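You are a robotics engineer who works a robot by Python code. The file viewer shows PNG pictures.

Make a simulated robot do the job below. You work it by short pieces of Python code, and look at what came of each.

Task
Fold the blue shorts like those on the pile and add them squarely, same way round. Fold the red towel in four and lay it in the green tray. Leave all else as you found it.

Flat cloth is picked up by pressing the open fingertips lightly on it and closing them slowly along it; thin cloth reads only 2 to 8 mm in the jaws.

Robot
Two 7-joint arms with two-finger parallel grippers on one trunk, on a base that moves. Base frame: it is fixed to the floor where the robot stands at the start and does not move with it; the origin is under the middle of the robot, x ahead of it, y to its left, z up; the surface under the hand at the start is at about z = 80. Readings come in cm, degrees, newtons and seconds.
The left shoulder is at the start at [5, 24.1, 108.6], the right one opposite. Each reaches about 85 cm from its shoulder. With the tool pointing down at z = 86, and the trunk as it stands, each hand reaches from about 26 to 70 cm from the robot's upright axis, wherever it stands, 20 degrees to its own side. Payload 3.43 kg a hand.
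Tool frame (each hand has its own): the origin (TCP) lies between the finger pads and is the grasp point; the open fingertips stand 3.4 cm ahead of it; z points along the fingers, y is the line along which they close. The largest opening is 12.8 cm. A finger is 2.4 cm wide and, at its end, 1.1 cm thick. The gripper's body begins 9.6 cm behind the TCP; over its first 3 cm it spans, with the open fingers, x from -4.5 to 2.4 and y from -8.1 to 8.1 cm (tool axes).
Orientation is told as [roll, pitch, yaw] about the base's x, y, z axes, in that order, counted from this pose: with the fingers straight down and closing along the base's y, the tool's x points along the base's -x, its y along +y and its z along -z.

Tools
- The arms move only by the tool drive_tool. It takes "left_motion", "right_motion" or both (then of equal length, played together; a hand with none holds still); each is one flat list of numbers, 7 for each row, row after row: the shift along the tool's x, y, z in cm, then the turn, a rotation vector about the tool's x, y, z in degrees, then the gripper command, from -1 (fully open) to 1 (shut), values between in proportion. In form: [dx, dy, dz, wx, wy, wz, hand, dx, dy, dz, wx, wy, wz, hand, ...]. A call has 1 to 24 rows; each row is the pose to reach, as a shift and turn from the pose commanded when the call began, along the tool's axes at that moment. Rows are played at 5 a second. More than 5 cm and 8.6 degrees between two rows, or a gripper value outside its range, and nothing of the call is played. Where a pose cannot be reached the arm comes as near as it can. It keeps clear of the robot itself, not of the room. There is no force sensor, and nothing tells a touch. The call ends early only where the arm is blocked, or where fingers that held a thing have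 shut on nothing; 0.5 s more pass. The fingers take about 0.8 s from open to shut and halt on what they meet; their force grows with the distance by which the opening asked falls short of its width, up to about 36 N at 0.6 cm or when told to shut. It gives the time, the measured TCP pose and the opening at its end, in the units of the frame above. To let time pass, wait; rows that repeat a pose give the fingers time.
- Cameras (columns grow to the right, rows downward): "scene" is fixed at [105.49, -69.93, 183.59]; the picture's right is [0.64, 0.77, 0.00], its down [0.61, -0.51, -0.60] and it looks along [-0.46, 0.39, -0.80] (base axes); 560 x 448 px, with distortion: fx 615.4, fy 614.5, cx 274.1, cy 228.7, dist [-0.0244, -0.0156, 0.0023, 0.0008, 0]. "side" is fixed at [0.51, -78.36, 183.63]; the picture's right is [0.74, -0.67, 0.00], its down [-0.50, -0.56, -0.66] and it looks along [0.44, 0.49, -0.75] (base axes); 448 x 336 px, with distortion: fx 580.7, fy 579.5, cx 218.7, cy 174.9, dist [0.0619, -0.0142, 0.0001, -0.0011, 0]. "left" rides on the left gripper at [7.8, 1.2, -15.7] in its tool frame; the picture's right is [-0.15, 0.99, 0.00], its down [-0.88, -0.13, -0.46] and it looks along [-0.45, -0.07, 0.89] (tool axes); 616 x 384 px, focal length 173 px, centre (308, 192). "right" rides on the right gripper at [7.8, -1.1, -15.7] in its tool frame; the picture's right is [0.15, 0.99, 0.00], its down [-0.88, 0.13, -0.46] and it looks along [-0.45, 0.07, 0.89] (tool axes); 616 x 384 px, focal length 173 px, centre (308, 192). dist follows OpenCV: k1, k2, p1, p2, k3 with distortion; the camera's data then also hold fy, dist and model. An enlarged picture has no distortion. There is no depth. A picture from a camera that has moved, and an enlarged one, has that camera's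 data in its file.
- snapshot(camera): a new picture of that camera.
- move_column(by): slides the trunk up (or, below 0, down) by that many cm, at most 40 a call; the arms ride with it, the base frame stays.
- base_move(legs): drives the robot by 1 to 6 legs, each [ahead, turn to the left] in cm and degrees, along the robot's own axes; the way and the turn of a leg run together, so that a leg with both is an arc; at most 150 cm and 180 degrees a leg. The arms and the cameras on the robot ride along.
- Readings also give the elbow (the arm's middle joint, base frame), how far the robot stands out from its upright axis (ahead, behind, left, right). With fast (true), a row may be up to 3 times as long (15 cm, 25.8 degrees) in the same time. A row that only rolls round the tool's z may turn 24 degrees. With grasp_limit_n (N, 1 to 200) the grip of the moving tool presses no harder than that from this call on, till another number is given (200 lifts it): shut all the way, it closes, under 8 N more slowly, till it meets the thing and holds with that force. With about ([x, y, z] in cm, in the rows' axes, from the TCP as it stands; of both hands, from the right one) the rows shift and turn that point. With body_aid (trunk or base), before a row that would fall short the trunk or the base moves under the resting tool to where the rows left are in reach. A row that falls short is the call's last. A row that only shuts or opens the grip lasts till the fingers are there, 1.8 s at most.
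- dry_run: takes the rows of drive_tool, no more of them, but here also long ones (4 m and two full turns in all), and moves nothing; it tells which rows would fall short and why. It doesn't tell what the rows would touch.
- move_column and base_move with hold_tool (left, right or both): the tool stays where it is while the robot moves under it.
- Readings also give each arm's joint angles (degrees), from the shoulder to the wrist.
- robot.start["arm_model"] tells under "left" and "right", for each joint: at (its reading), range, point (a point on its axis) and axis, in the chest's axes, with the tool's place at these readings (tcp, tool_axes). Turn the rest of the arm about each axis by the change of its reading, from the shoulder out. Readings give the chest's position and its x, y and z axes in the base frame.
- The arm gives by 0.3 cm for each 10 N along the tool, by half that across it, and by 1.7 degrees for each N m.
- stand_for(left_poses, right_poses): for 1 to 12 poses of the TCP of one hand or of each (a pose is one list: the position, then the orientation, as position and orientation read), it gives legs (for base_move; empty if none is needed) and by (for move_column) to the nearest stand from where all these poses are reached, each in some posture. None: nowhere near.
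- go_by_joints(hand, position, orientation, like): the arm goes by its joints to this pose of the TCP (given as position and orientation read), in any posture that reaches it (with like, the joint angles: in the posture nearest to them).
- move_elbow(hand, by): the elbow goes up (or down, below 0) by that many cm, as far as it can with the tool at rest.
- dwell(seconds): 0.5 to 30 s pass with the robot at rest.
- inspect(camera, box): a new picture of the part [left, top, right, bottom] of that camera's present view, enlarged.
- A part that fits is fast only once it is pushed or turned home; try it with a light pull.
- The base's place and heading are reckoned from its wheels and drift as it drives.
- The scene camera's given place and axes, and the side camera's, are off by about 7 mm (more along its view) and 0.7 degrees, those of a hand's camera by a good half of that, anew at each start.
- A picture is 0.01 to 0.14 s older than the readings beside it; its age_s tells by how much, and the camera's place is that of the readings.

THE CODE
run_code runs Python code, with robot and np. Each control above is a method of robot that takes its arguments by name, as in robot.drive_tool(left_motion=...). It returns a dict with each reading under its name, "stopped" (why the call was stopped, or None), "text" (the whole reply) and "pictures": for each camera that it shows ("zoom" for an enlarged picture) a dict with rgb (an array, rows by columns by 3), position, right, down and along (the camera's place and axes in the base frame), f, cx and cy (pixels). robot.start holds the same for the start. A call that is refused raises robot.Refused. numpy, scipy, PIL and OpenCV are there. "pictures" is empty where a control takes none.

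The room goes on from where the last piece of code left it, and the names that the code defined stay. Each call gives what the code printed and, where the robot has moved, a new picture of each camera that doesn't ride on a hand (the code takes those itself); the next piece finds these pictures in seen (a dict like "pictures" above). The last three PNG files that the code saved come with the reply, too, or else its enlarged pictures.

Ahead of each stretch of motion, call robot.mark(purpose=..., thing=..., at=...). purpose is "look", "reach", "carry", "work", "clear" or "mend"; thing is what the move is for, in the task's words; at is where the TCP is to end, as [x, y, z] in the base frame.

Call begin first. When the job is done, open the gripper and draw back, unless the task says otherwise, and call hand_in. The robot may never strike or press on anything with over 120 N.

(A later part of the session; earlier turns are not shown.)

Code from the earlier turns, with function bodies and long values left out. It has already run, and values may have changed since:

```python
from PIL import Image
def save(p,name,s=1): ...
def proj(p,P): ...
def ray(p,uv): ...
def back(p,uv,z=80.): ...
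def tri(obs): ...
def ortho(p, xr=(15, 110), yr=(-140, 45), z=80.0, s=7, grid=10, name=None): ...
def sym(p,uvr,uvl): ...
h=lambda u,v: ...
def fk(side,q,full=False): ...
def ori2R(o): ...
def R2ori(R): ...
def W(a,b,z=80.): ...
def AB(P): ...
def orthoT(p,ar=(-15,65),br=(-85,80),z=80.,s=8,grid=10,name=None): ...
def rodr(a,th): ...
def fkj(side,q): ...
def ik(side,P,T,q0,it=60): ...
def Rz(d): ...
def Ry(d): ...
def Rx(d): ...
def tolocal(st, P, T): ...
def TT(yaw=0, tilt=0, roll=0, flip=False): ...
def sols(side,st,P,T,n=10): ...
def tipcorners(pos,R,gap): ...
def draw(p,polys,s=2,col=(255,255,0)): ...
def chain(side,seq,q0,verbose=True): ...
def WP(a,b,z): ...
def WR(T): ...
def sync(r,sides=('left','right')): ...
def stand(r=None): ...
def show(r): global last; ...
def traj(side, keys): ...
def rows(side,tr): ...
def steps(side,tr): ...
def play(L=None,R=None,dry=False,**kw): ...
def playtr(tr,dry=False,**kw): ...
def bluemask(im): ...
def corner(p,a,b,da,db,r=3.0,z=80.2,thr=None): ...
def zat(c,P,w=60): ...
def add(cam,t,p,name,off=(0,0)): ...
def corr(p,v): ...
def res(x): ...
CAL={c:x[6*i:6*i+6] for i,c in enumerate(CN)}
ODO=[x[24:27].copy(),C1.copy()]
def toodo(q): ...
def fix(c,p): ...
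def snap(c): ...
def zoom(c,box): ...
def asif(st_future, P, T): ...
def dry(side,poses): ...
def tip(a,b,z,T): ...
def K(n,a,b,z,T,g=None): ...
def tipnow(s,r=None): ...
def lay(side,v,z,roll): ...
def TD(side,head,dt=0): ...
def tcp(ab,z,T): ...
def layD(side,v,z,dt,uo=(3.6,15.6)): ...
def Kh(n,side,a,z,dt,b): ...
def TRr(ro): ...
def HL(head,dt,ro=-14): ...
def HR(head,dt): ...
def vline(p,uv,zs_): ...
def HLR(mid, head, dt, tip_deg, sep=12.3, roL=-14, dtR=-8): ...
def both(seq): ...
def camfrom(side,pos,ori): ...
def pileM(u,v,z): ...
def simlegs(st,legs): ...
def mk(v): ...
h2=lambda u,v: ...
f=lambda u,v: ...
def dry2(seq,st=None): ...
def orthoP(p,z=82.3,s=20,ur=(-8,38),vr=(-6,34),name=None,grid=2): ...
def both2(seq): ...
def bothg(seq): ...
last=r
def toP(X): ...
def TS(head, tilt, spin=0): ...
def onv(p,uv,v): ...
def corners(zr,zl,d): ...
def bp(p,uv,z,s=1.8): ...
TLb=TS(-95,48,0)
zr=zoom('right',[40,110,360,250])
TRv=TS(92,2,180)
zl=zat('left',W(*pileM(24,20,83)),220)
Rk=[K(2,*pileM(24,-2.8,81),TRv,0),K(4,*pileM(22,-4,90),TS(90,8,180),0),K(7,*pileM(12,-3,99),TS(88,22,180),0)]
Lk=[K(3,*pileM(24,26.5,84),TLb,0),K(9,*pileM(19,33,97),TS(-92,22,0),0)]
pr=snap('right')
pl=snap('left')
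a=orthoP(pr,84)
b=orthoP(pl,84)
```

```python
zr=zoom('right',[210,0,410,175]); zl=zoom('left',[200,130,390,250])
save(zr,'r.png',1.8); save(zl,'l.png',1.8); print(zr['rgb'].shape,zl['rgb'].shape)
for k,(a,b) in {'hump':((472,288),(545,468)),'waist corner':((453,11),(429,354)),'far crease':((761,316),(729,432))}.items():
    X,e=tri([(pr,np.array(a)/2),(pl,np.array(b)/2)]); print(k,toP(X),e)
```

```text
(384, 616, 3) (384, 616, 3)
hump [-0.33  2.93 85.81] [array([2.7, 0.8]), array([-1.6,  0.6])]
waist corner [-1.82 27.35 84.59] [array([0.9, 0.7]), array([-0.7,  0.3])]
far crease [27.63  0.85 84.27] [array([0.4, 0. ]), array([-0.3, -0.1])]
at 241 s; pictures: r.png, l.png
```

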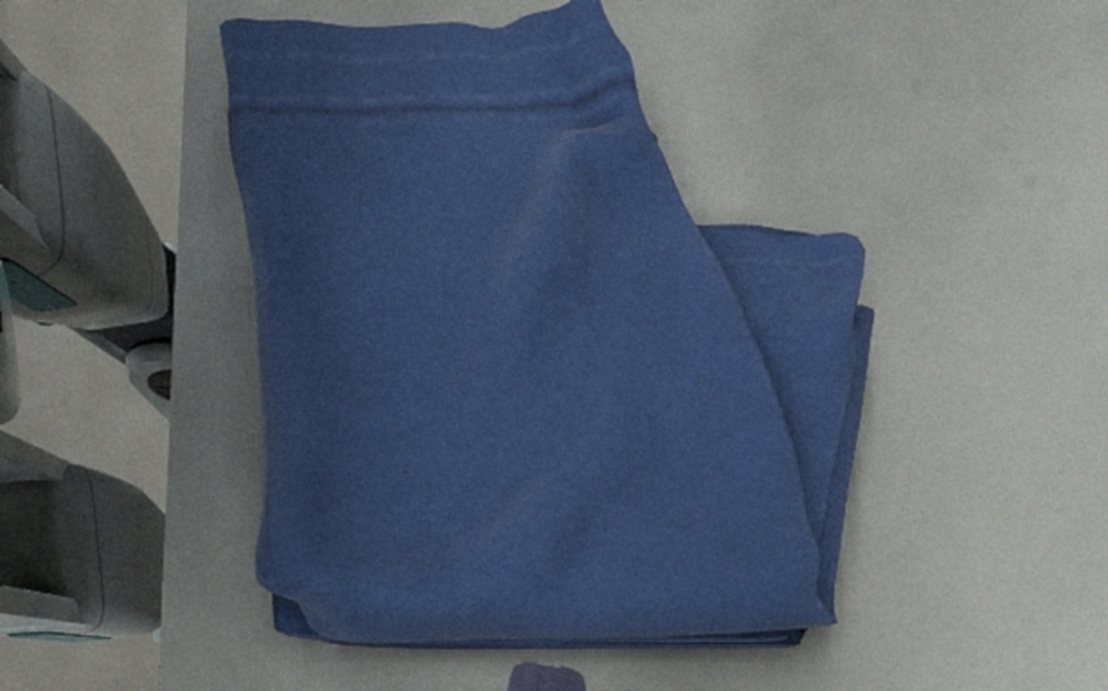

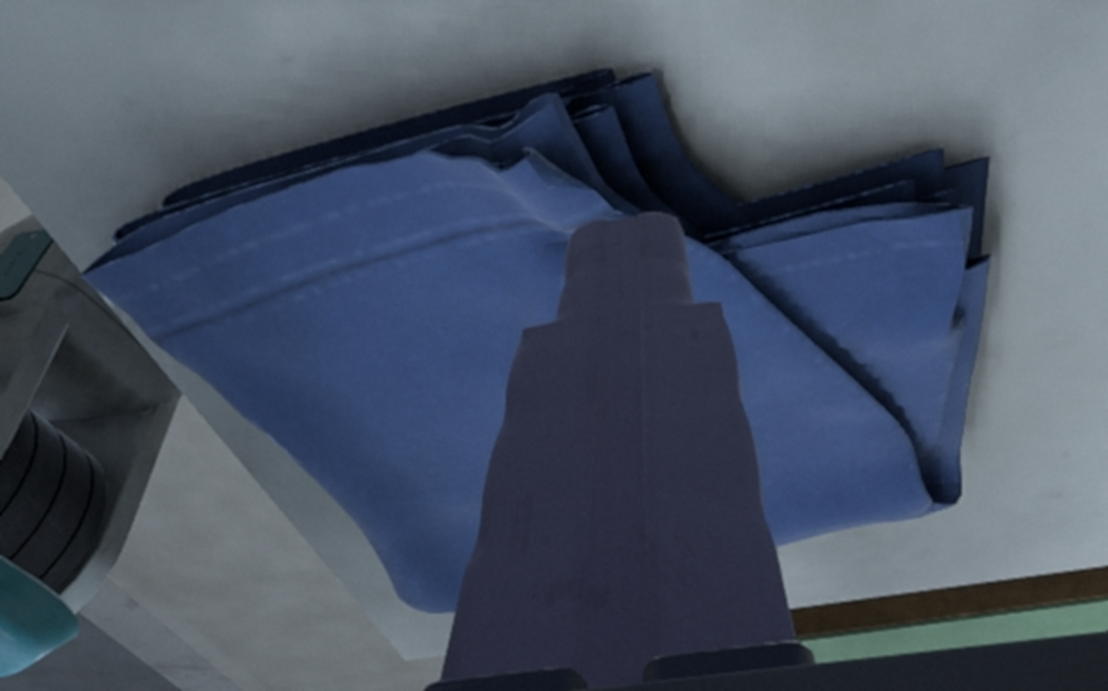

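```python
zs=zoom('scene',[280,150,420,262]); zd=zoom('side',[100,125,230,230])
save(zs,'s.png',2.2); save(zd,'d.png',2.6)
print(zs['rgb'].shape, zd['rgb'].shape, ODO if 'ODO' in globals() else None)
print(CAL)
```

```text
(445, 560, 3) (333, 448, 3) [array([-0.33536027, -0.63179049, -0.11307915]), array([ 16.25, -51.84,   0.  ])]
{'scene': array([ 0.06170404,  0.10615793,  0.53145191,  0.21981041, -0.03706566,
       -0.22031042]), 'side': array([-0.3669511 , -0.049153  ,  0.04873019, -0.1063818 ,  0.14618816,
        0.14654683]), 'left': array([-0.01362155, -0.06338336,  1.2194605 ,  0.13077513, -0.12473218,
        0.0885091 ]), 'right': array([-0.04823227, -0.02856703,  0.16044034, -0.07331648, -0.01492314,
        0.10133085])}
at 241 s; pictures: s.png, d.png
```

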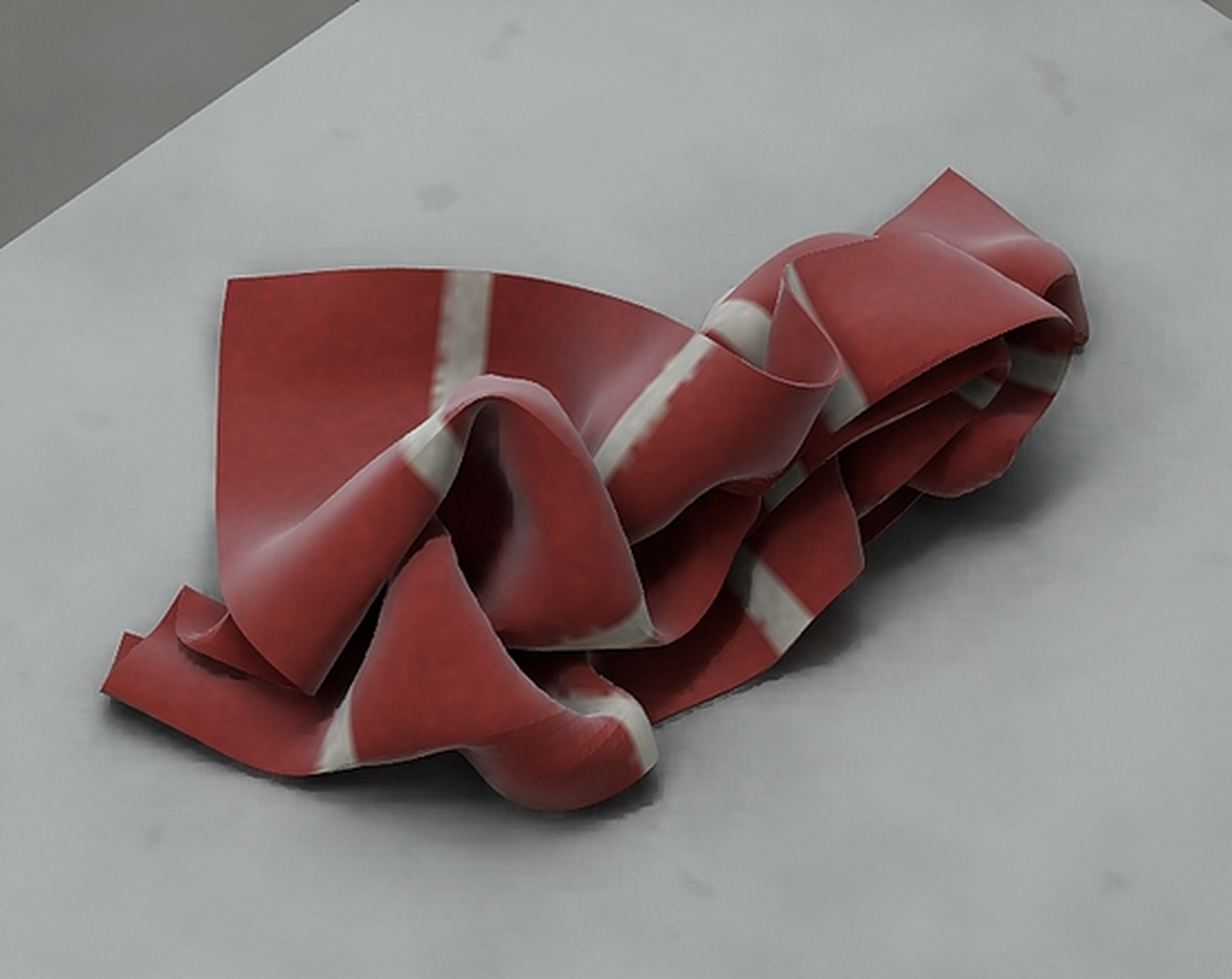

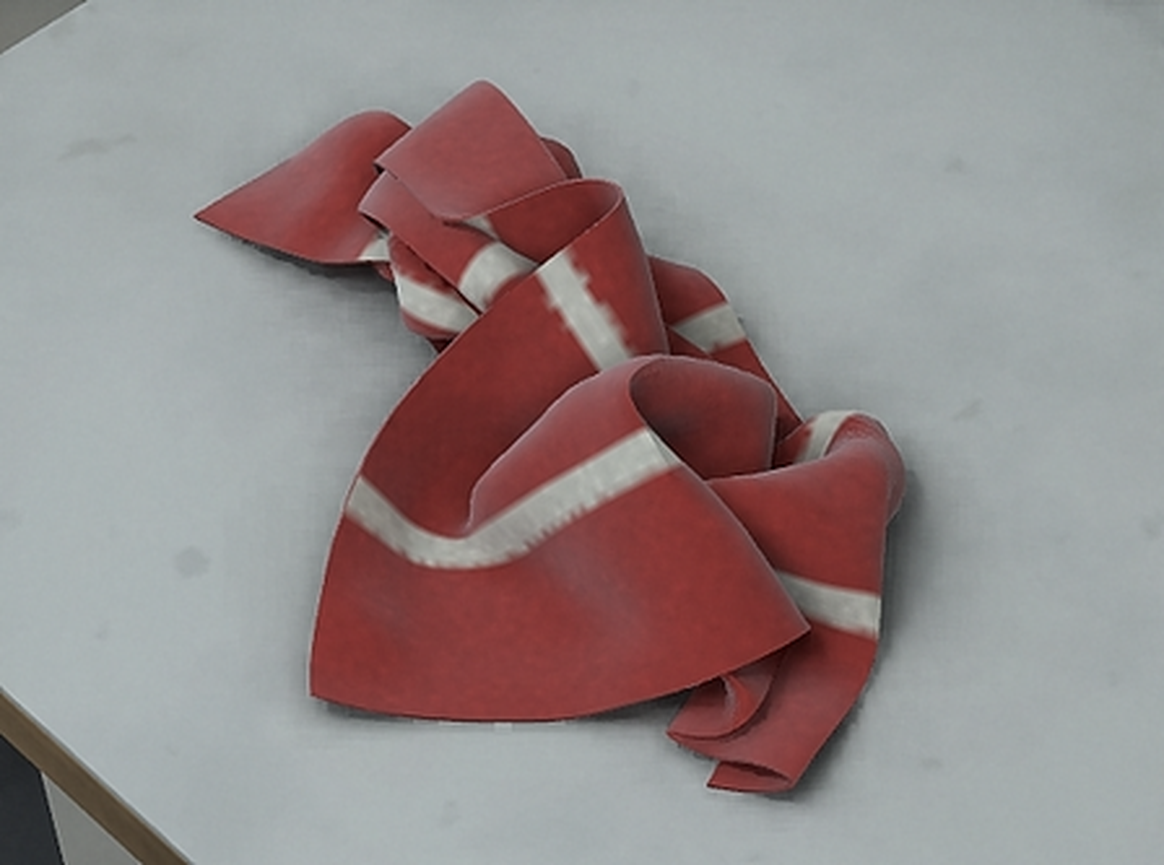

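```python
def T2(a,b):
    X,e=tri([(zs,np.array(a)/2.2),(zd,np.array(b)/2.6)]); return AB(X).round(1),np.round(np.abs(e).max(),1)
P={'A':((228,280),(312,694)),'B':((948,168),(194,216)),'C':((123,631),(707,786)),'A s1a':((444,269),(343,512)),'A s1b':((493,272),(359,477)),'A s2a':((703,335),(537,271)),
 'kink1':((312,694),(810,630)),'kink2':((186,586),(668,735)),'kink3':((102,692),(795,785)),'C s1a':((313,773),(878,638)),'C s1b':((355,767),(880,596)),'loop':((838,372),(620,190)),'kink4':((790,263),(445,221)),'kink5':((878,236),(376,162))}
for k,(a,b) in P.items(): print(k,*T2(a,b))
ps=snap('scene'); pd=snap('side')
a=orthoT(zs,(-10,22),(28,74),82,s=22,grid=5); b=orthoT(zd,(-10,22),(28,74),82,s=22,grid=5)
Image.fromarray(np.vstack([a,b])).save('o.png')
zt=zoom('side',[175,25,350,155]); save(zt,'t.png',2.5)
zt2=zoom('scene',[340,205,560,420]); save(zt2,'t2.png',2)
```

```text
A [-4.  45.7 80.9] 0.5
B [ 5.5 62.8 80. ] 0.3
C [ 1.9 36.3 80. ] 0.3
A s1a [ 0.2 49.2 82.1] 0.9
A s1b [ 1.3 49.8 82.3] 0.2
A s2a [ 8.1 49.6 85.7] 0.3
kink1 [ 7.  37.6 81.1] 0.4
kink2 [ 2.2 38.2 80.4] 0.3
kink3 [ 3.3 34.3 80.7] 0.3
C s1a [ 8.4 36.3 80.6] 0.5
C s1b [ 9.2 37.  81.1] 1.6
loop [11.5 50.1 86.5] 5.3
kink4 [ 7.7 53.2 85.3] 0.1
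kink5 [ 8.1 56.4 84.7] 5.6
at 241 s; pictures: o.png, t.png, t2.png
```

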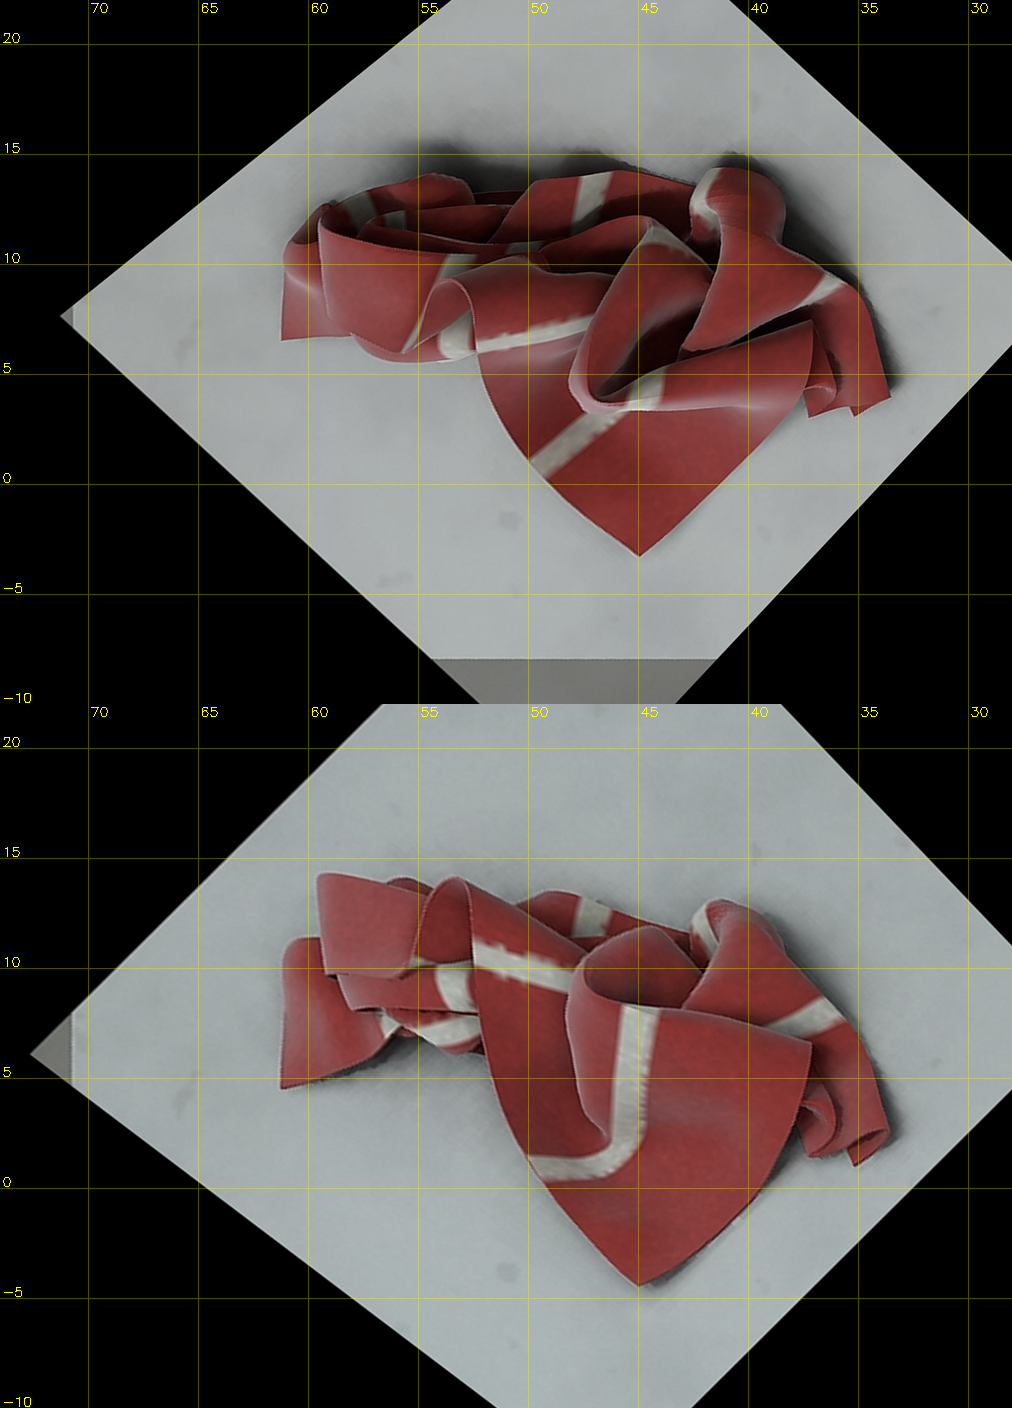

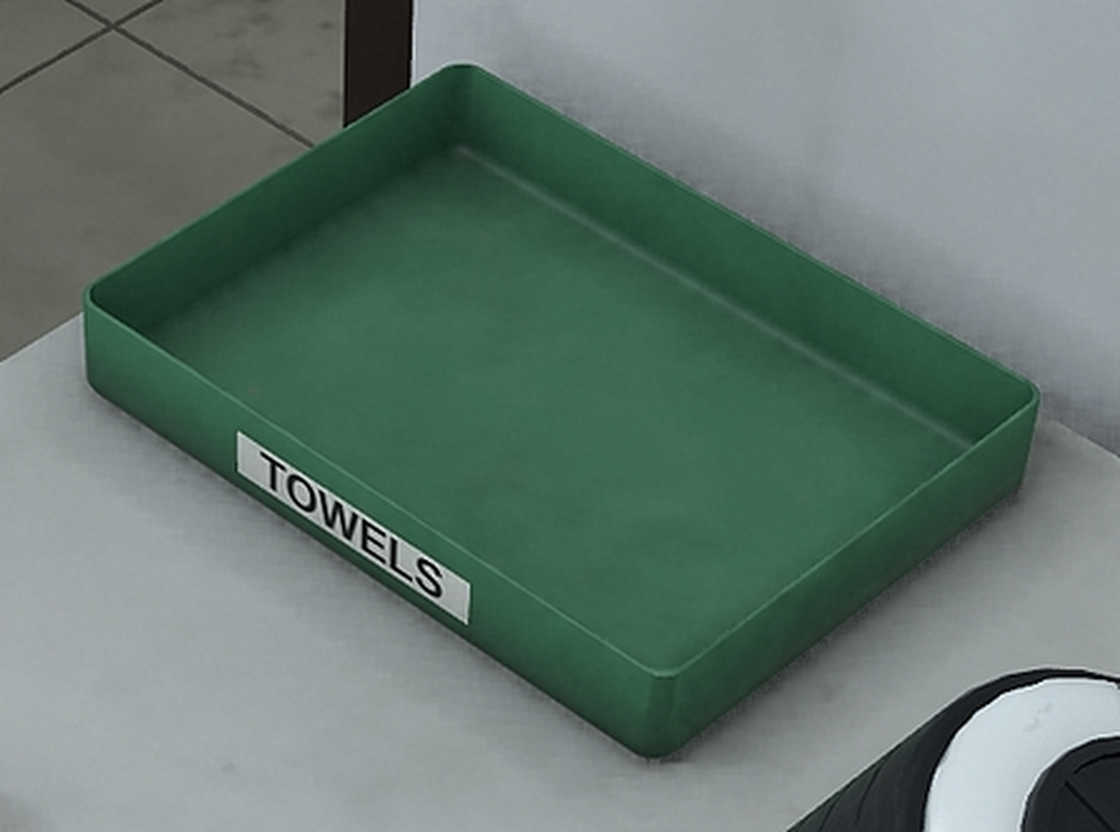

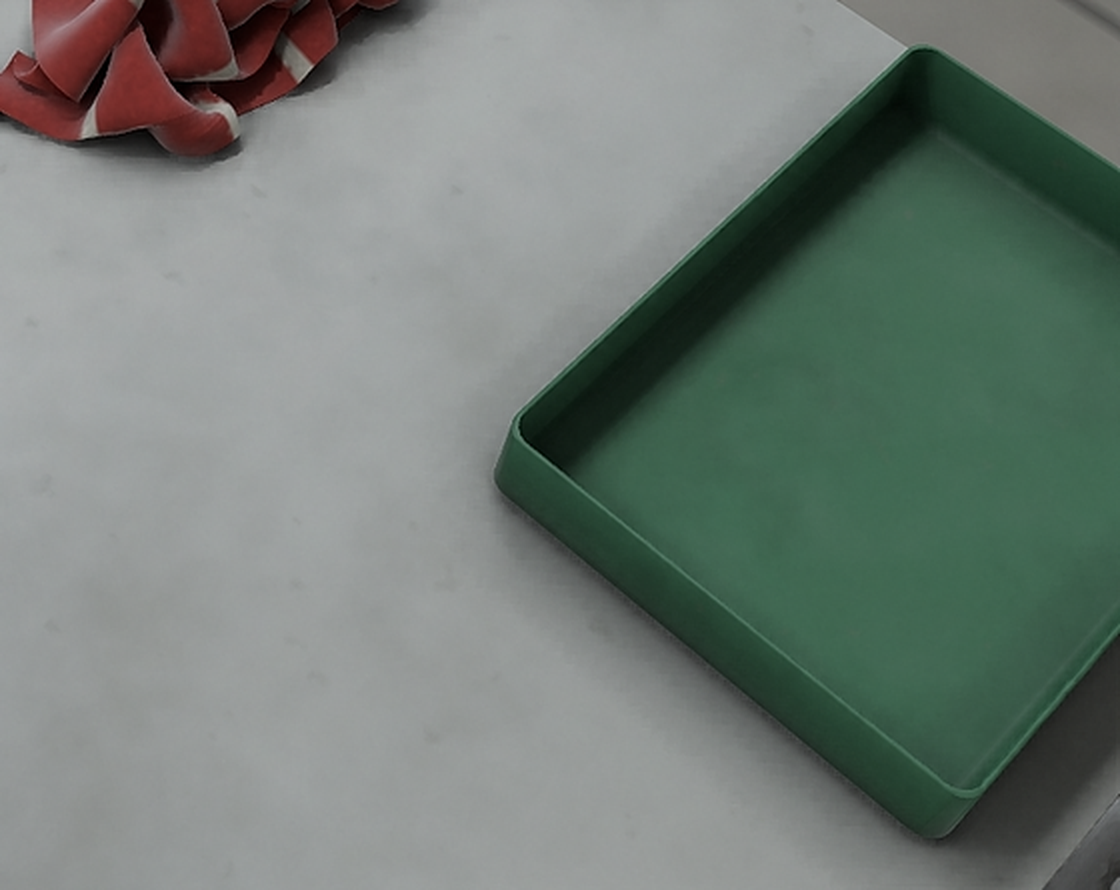

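```python
for k,(a,b) in {'near-right':((514,425),(665,675)),'near-left':((920,46),(86,295)),'far-right':((968,796),(1039,393)),'nr base':((495,480),(655,758)),'fr base':((938,838),(1022,487))}.items():
    X,e=tri([(zt2,np.array(a)/2),(zt,np.array(b)/2.5)]); print(k,AB(X).round(1),np.round(np.abs(e).max(),1))
print('far-left',AB(back(zt,np.array((460,64))/2.5,85.3)).round(1))
z1=zat('scene',W(4,37,80.5),45); z2=zat('side',W(4,37,80.5),50)
save(z1,'s.png',1.8); save(z2,'d.png',2.2)
a=orthoT(zt,(28,66),(28,80),85.3,s=16,grid=5); b=orthoT(zt2,(28,66),(28,80),85.3,s=16,grid=5)
Image.fromarray(np.vstack([a,b])).save('o.png')
```

```text
near-right [34.9 36.7 84.9] 1.3
near-left [34.9 68.6 85. ] 0.3
far-right [58.3 36.7 84.8] 1.4
nr base [35.  36.7 80.2] 0.3
fr base [58.5 36.9 79.7] 3.6
far-left [57.6 68.3 85.3]
at 241 s; pictures: s.png, d.png, o.png
```

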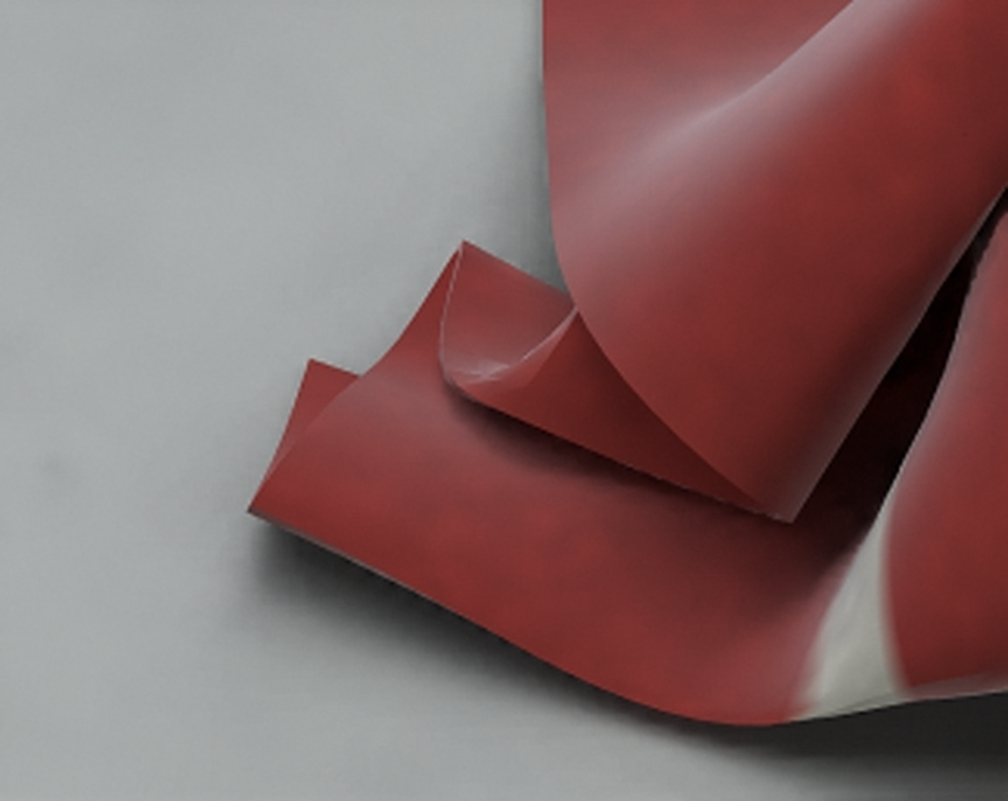

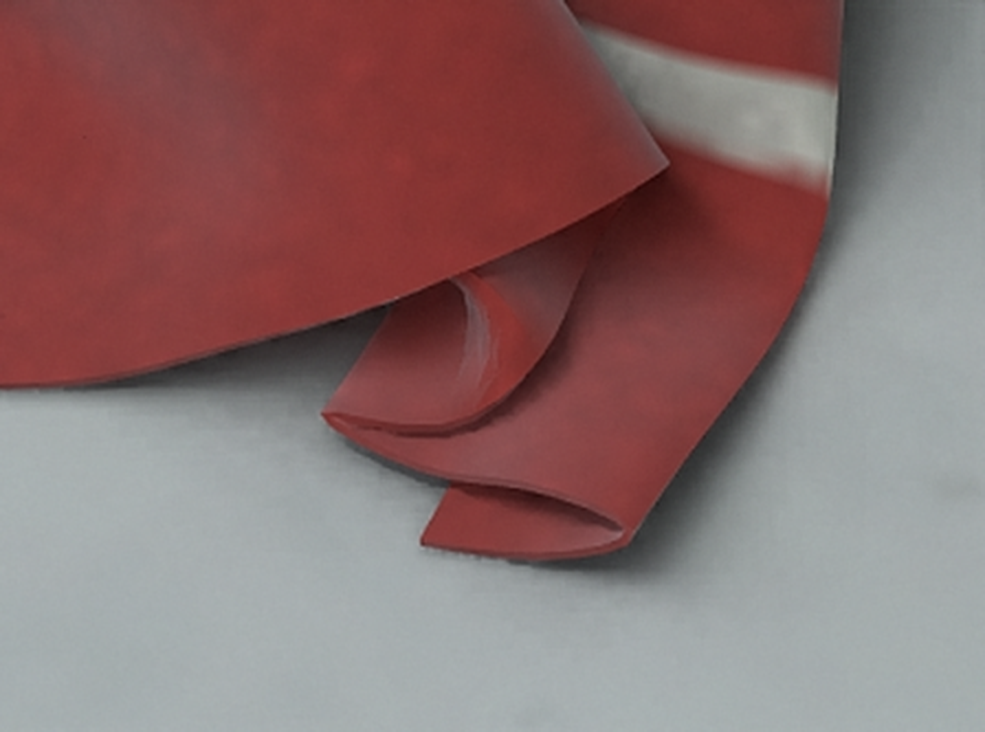

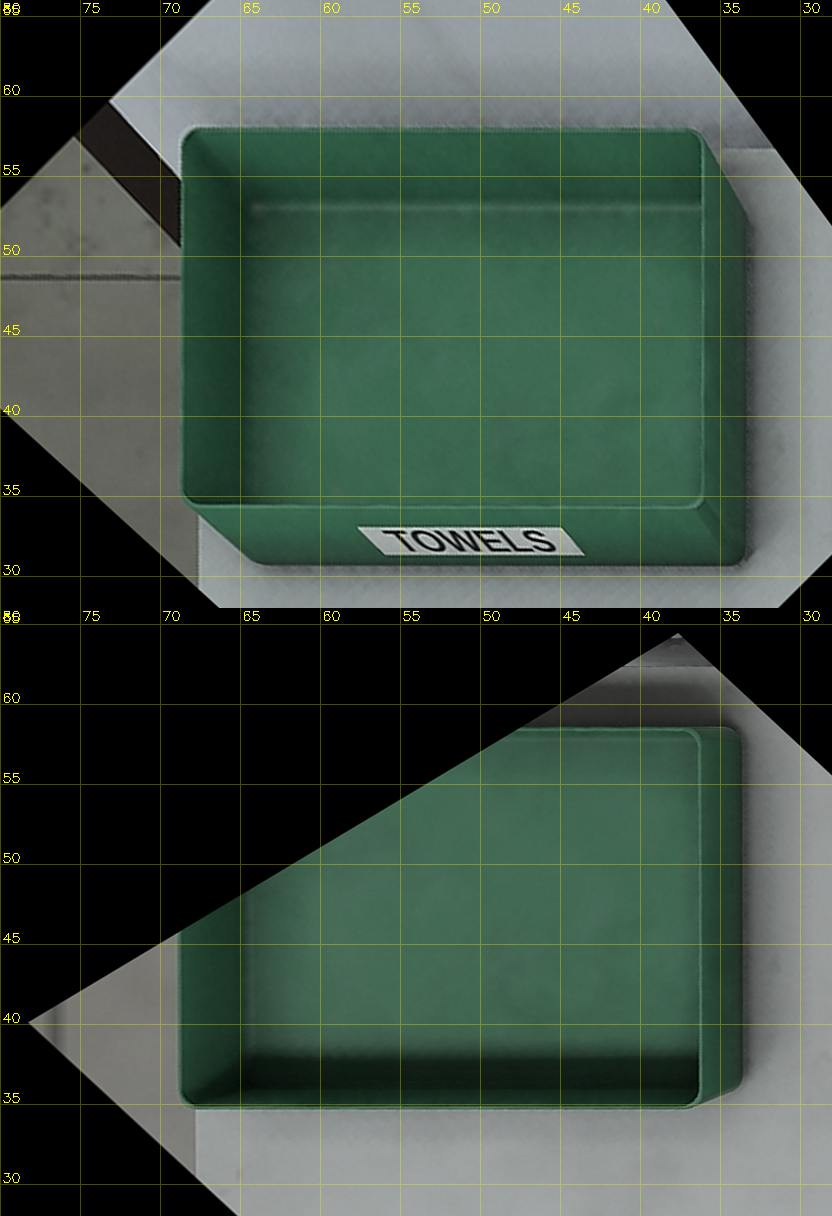

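```python
legs=[[-10,83],[99,0],[1.5,-90.7]]
stT=tuple(simlegs(stand(),legs))+(122.7,); print(np.round(stT,1))
off=np.array([-2,-.5,0])
qL=last['left_joint angles']; qR=last['right_joint angles']
gA=np.array([-1.25,46.2,80])+off; gB=np.array([7.35,60.7,80])+off
print('R'); chain('right',[(stT,(-2,30,100),TS(20,10,180)),(stT,gA+[0,0,10],TS(-50,10,180)),(stT,gA,TS(-50,10,180)),(stT,(5,20,118),TS(0,0,180)),(stT,(20,18,94),TS(0,0,180)),(stT,(6,18,81),TS(0,10,180))],qR)
print('L'); chain('left',[(stT,(6,62,100),TS(40,10,180)),(stT,gB,TS(11,10,180)),(stT,(5,66,118),TS(0,0,180)),(stT,(20,64,94),TS(0,0,180)),(stT,(6,64,81),TS(0,10,180))],qL)
```

```text
[-37.4  45.2   0.  122.7]
R
right 0.0 [ -2  30 100] loc [ 35. -15. -23.] err 0.0 [ 91.  49. -90. 134. -98.  86.  65.] elb [ 27. -46.   1.] wr [ 32. -17.   1.] d 27.6
right 0.0 [-3. 46. 90.] loc [ 34.   0. -33.] err 0.0 [  77.    7.  -96.  107. -110.   95.  151.] elb [ 35. -26.  -7.] wr [32.  4. -9.] d 39.5
right 0.0 [-3. 46. 80.] loc [ 34.   0. -43.] err 0.0 [  68.    6. -105.   98. -120.   86.  149.] elb [ 34. -25. -12.] wr [ 31.   4. -19.] d 43.0
right 0.0 [  5  20 118] loc [ 42. -25.  -5.] err 0.0 [108.  50. -78. 101. -73. 113.  55.] elb [ 25. -47.   7.] wr [ 42. -25.  19.] d 41.9
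right 0.0 [20 18 94] loc [ 57. -27. -29.] err 0.0 [ 84.  37. -89.  68. -93.  86.  32.] elb [ 31. -41.  -3.] wr [ 57. -27.  -5.] d 52.7
right 0.0 [ 6 18 81] loc [ 43. -27. -42.] err 0.0 [  68.   57.  -98.  108. -120.   64.   59.] elb [ 22. -49.  -7.] wr [ 39. -27. -18.] d 39.1
L
left 0.0 [  6  62 100] loc [ 43.  17. -23.] err 0.0 [ 127.   27. -134.  114.  -76.   61.  112.] elb [28. 37. 16.] wr [40. 14.  1.] d 36.7
left 0.0 [ 5. 60. 80.] loc [ 43.  15. -43.] err 0.0 [ 101.   18. -144.  105. -108.   40.  107.] elb [35. 32.  4.] wr [ 39.  14. -19.] d 40.2
left 0.0 [  5  66 118] loc [42. 21. -5.] err 0.0 [ 144.   38. -127.  101.  -50.   85.   47.] elb [21. 42. 20.] wr [42. 21. 19.] d 42.0
left 0.0 [20 64 94] loc [ 57.  19. -29.] err 0.0 [ 106.   20. -132.   68.  -59.   64.   35.] elb [34. 33.  7.] wr [57. 19. -5.] d 52.9
left 0.0 [ 6 64 81] loc [ 43.  19. -42.] err 0.0 [ 102.   27. -144.  107. -109.   39.   88.] elb [33. 37.  4.] wr [ 39.  19. -18.] d 39.3
at 241 s; pictures: none, as the robot has not moved
```

```python
robot.mark(purpose='reach',thing='red towel',at=[float(x) for x in W(*(gA+[0,0,3.4]))])
r=robot.base_move(legs=[[-10,83],[99.5,0],[0.5,-90.7]]); sync(r); show(r); print(r['text'][-700:])
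pr=snap('right'); pl=snap('left')
save(pl,'l.png',2); save(pr,'r.png',2)
```

```text
t 253.8 stopped None stand [-36.4  47.   -0.5 122.7]
  left ab [  9.24  57.9  100.15] ori [0.1, -22.1, -97.8] gap 0.0 q [116.0, 36.8, -126.6, 100.0, -51.8, 53.8, 122.8] err [0. 0. 0.]
  right ab [ -0.26  19.84 102.16] ori [0.0, 21.8, -97.8] gap 0.0 q [88.4, 81.0, -85.5, 124.4, -75.3, 75.1, -37.9] err [0. 0. 0.]
time: 253.8
left_position: [51.9, 6.5, 100.15]
left_orientation: [0.1, -22.1, -97.8]
left_finger_gap: 0.0
left_joint angles: [116.0, 36.8, -126.6, 100.0, -51.8, 53.8, 122.8]
left_elbow: [33.8, 35.7, 132.9]
right_position: [44.4, -32.0, 102.16]
right_orientation: [0.0, 21.8, -97.8]
right_finger_gap: 0.0
right_joint angles: [88.4, 81.0, -85.5, 124.4, -75.3, 75.1, -37.9]
right_elbow: [20.9, -60.8, 122.7]
trunk travel left (down, up): [-39.8, 0.3]
robot x, y, heading: [6.85, -6.79, 2.5]
stands out: [53.0, 28.0, 49.0, 61.0]
chest position: [6.83, -6.87, 122.69]
chest axes: [[0.9991, 0.0415, 0.0001], [-0.0415, 0.9991, -0.0001], [-0.0001, 0.0001, 1.0]]
at 254 s; pictures: scene, side, l.png, r.png
```

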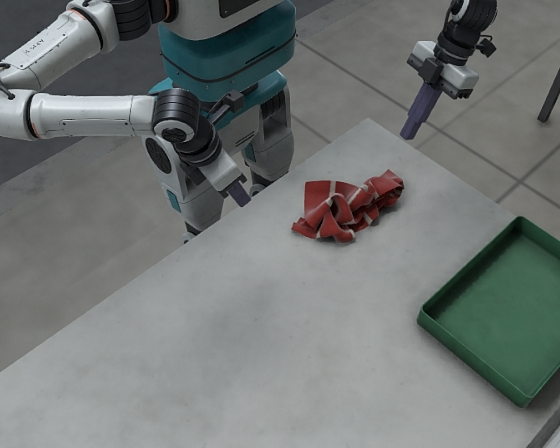

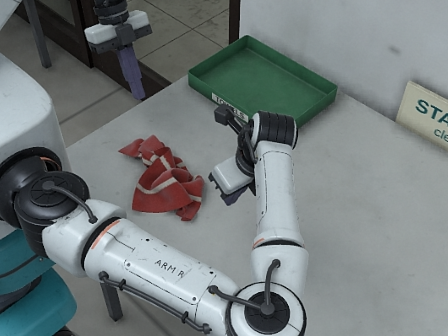

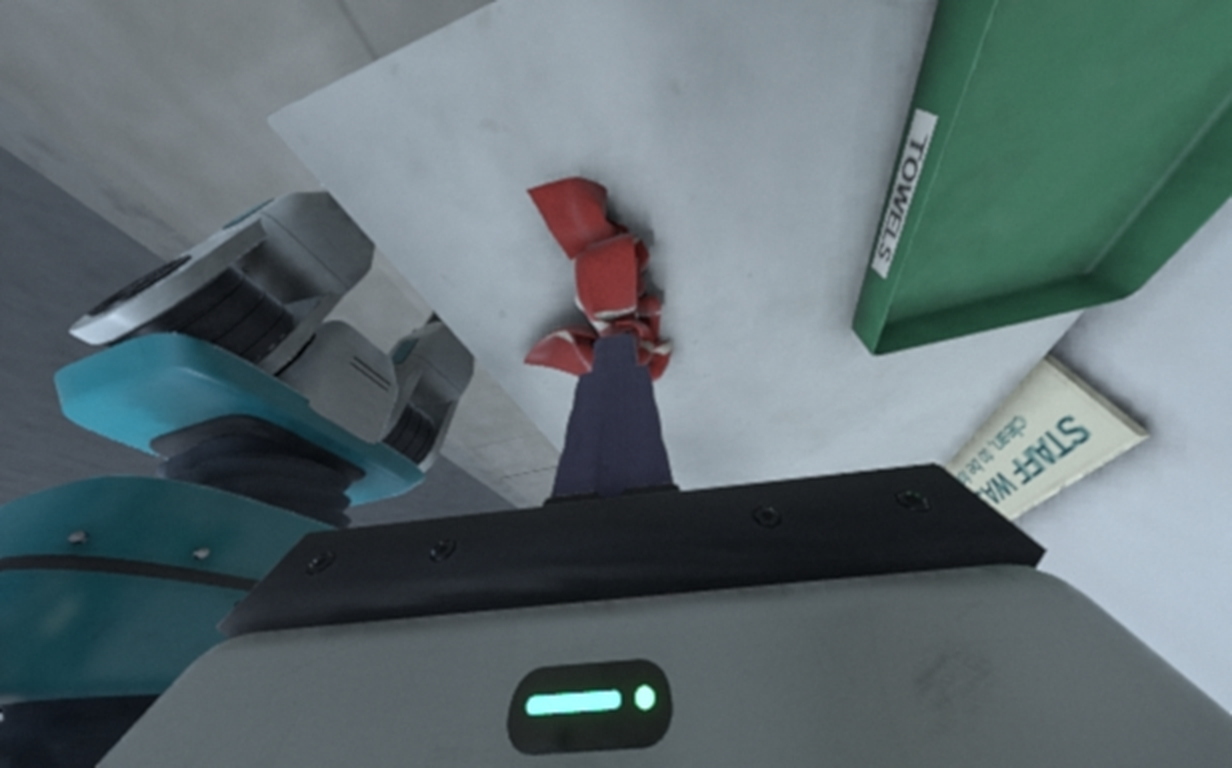

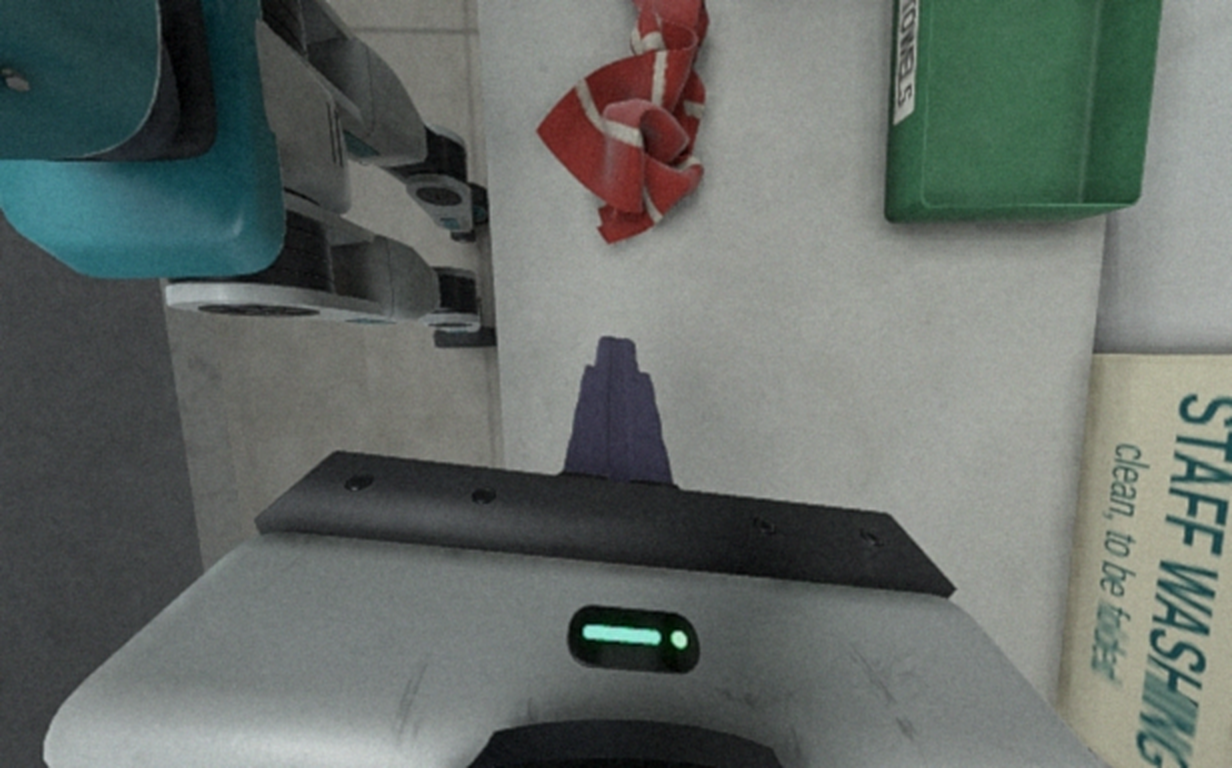

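```python
zl=zoom('left',[235,78,425,198]); zr=zoom('right',[255,0,465,130])
save(zl,'l.png',2); save(zr,'r.png',2)
z3=zat('side',W(8,56,82),60); save(z3,'d.png',2.4)
```

```text
at 254 s; pictures: l.png, r.png, d.png
```

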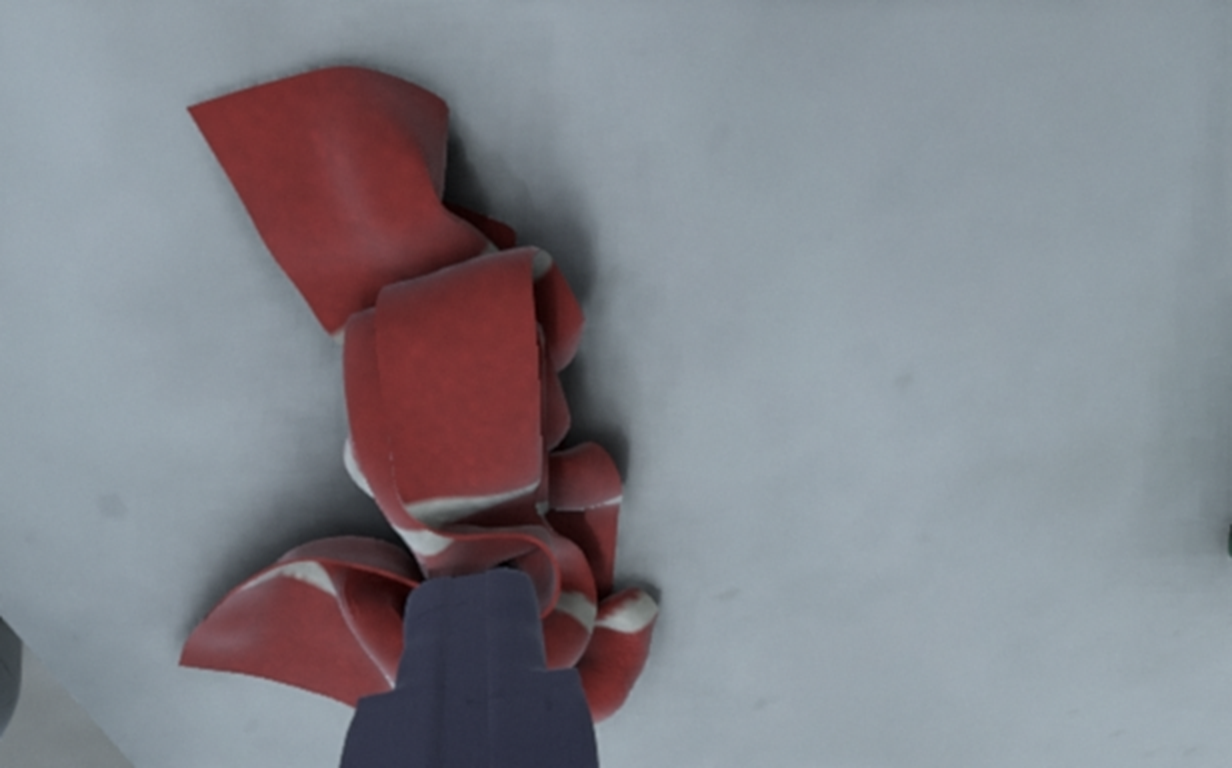

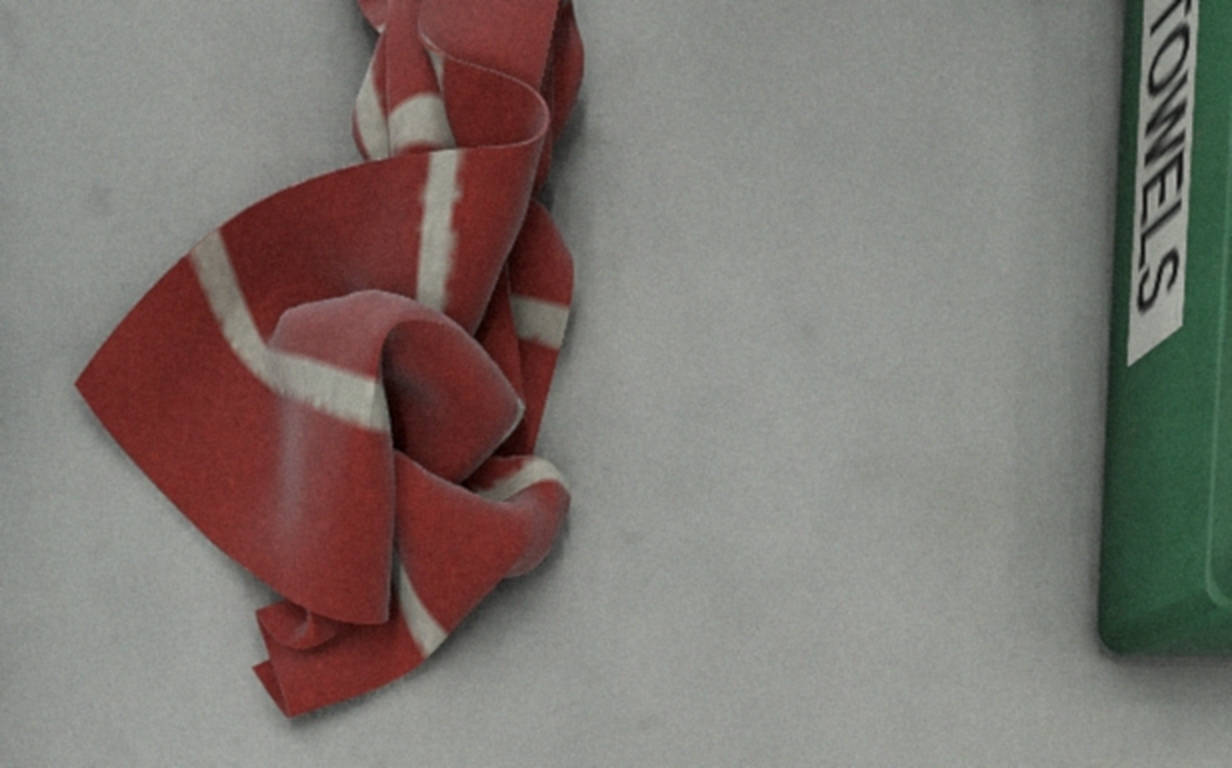

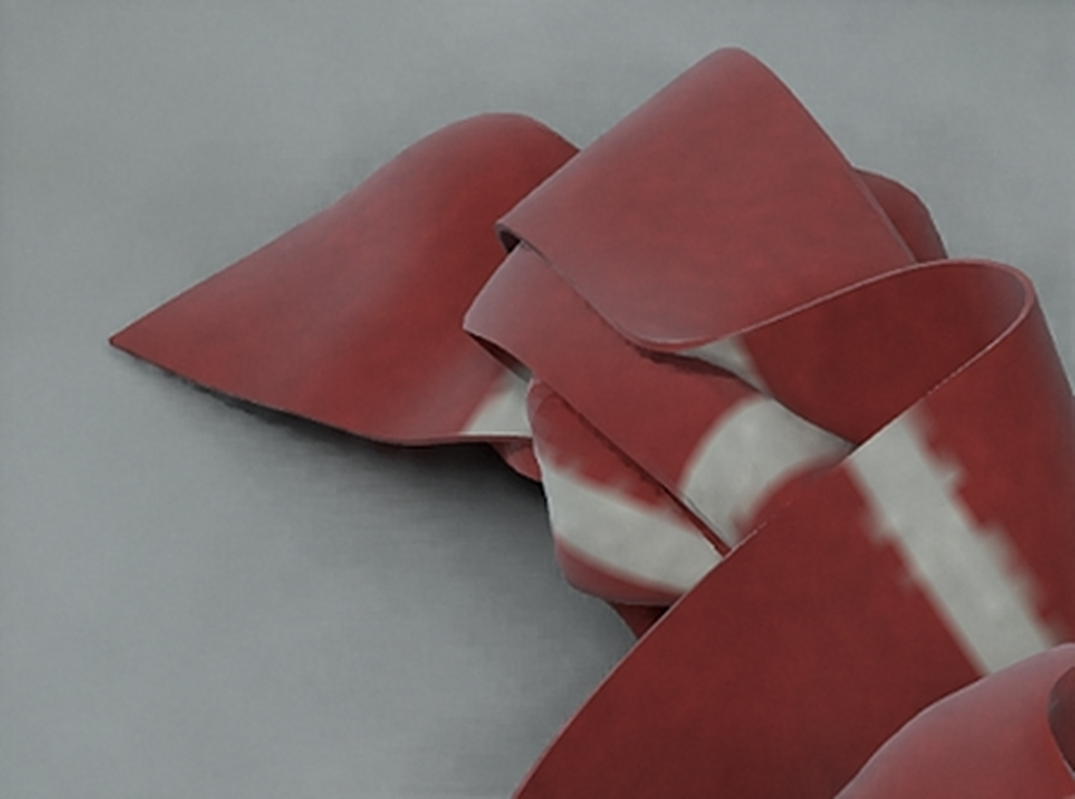

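```python
XA,e=tri([(zl,np.array((180,664))/2),(zr,np.array((75,384))/2)]); print('A',AB(XA).round(2),e)
obs=[('A',XA,((228,280),(312,694))),
 ('B',back(zl,np.array((188,108))/2,80.08),((948,168),(194,216))),
 ('C',back(zr,np.array((252,666))/2,80.08),((123,631),(707,786))),
 ('k3',back(zr,np.array((290,717))/2,80.7),((102,692),(795,785)))]
src=[];dst=[]
for k,X,(a,b) in obs:
    Y,e=tri([(zs,np.array(a)/2.2),(zd,np.array(b)/2.6)]); src.append(Y);dst.append(X); print(k,AB(X).round(2),AB(Y).round(2),(AB(X)-AB(Y)).round(2))
Y,e=tri([(ps,np.array((368,118))),(pd,np.array((43,163)))]); X=back(pl,np.array((268,119))/2,80); print('tc',AB(X).round(2),AB(Y).round(2))
Y2,e=tri([(zt2,np.array((968,796))/2),(zt,np.array((1039,393))/2.5)]); X2=back(pr,np.array((1138,200))/2,84.9); print('fr',AB(X2).round(2),AB(Y2).round(2))
```

```text
A [-6.28 44.22 80.85] [array([-0.9,  0.2]), array([0.9, 0.6])]
A [-6.28 44.22 80.85] [-3.96 45.69 80.87] [-2.32 -1.47 -0.02]
B [ 3.69 61.16 80.08] [ 5.52 62.85 80.  ] [-1.83 -1.69  0.08]
C [-0.68 34.77 80.08] [ 1.93 36.31 79.98] [-2.61 -1.54  0.1 ]
k3 [ 0.6  32.71 80.7 ] [ 3.3  34.27 80.65] [-2.7  -1.56  0.05]
tc [-10.74  71.18  80.  ] [-9.4  72.79 79.52]
fr [55.16 33.85 84.9 ] [58.28 36.71 84.76]
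at 254 s; pictures: none, as the robot has not moved
```

```python
def reregister(src,dst,w=None):
    global ODO
    s=np.array(src)[:,:2]; d=np.array(dst)[:,:2]; w=np.ones(len(s)) if w is None else np.array(w,float)
    ms=(s*w[:,None]).sum(0)/w.sum(); md=(d*w[:,None]).sum(0)/w.sum(); S=s-ms; D=d-md
    th=np.degrees(np.arctan2((w*(S[:,0]*D[:,1]-S[:,1]*D[:,0])).sum(),(w*(S*D).sum(1)).sum())); R2=Rz(th)[:2,:2]
    print('rot',round(th,2),'shift',(md-ms).round(2),'res',(S@R2.T-D).round(2).tolist())
    d0,C=ODO; Cn=R2@(C[:2]+d0[:2]-ms)+md
    ODO=[np.array([*(Cn-C[:2]),d0[2]+th]),C]
reregister(src+[Y2],dst+[X2],[1,1,1,1,.4])
zs=zat('scene',W(3,48,82),140); zd=zat('side',W(3,48,82),130); ps=snap('scene')
a=orthoT(zr,(-10,6),(38,56),81,s=40,grid=2); b=orthoT(zl,(0,16),(48,66),80.4,s=40,grid=2)
c=orthoT(zs,(-10,6),(38,56),81,s=40,grid=2); d=orthoT(zs,(0,16),(48,66),80.4,s=40,grid=2)
Image.fromarray(np.vstack([np.hstack([b,a]),np.hstack([d,c])])).save('o.png')
```

```text
rot -1.49 shift [-2.34 -1.81] res [[-0.07, 0.06], [-0.12, 0.03], [-0.02, -0.01], [0.01, -0.03], [0.48, -0.14]]
at 254 s; pictures: o.png
```

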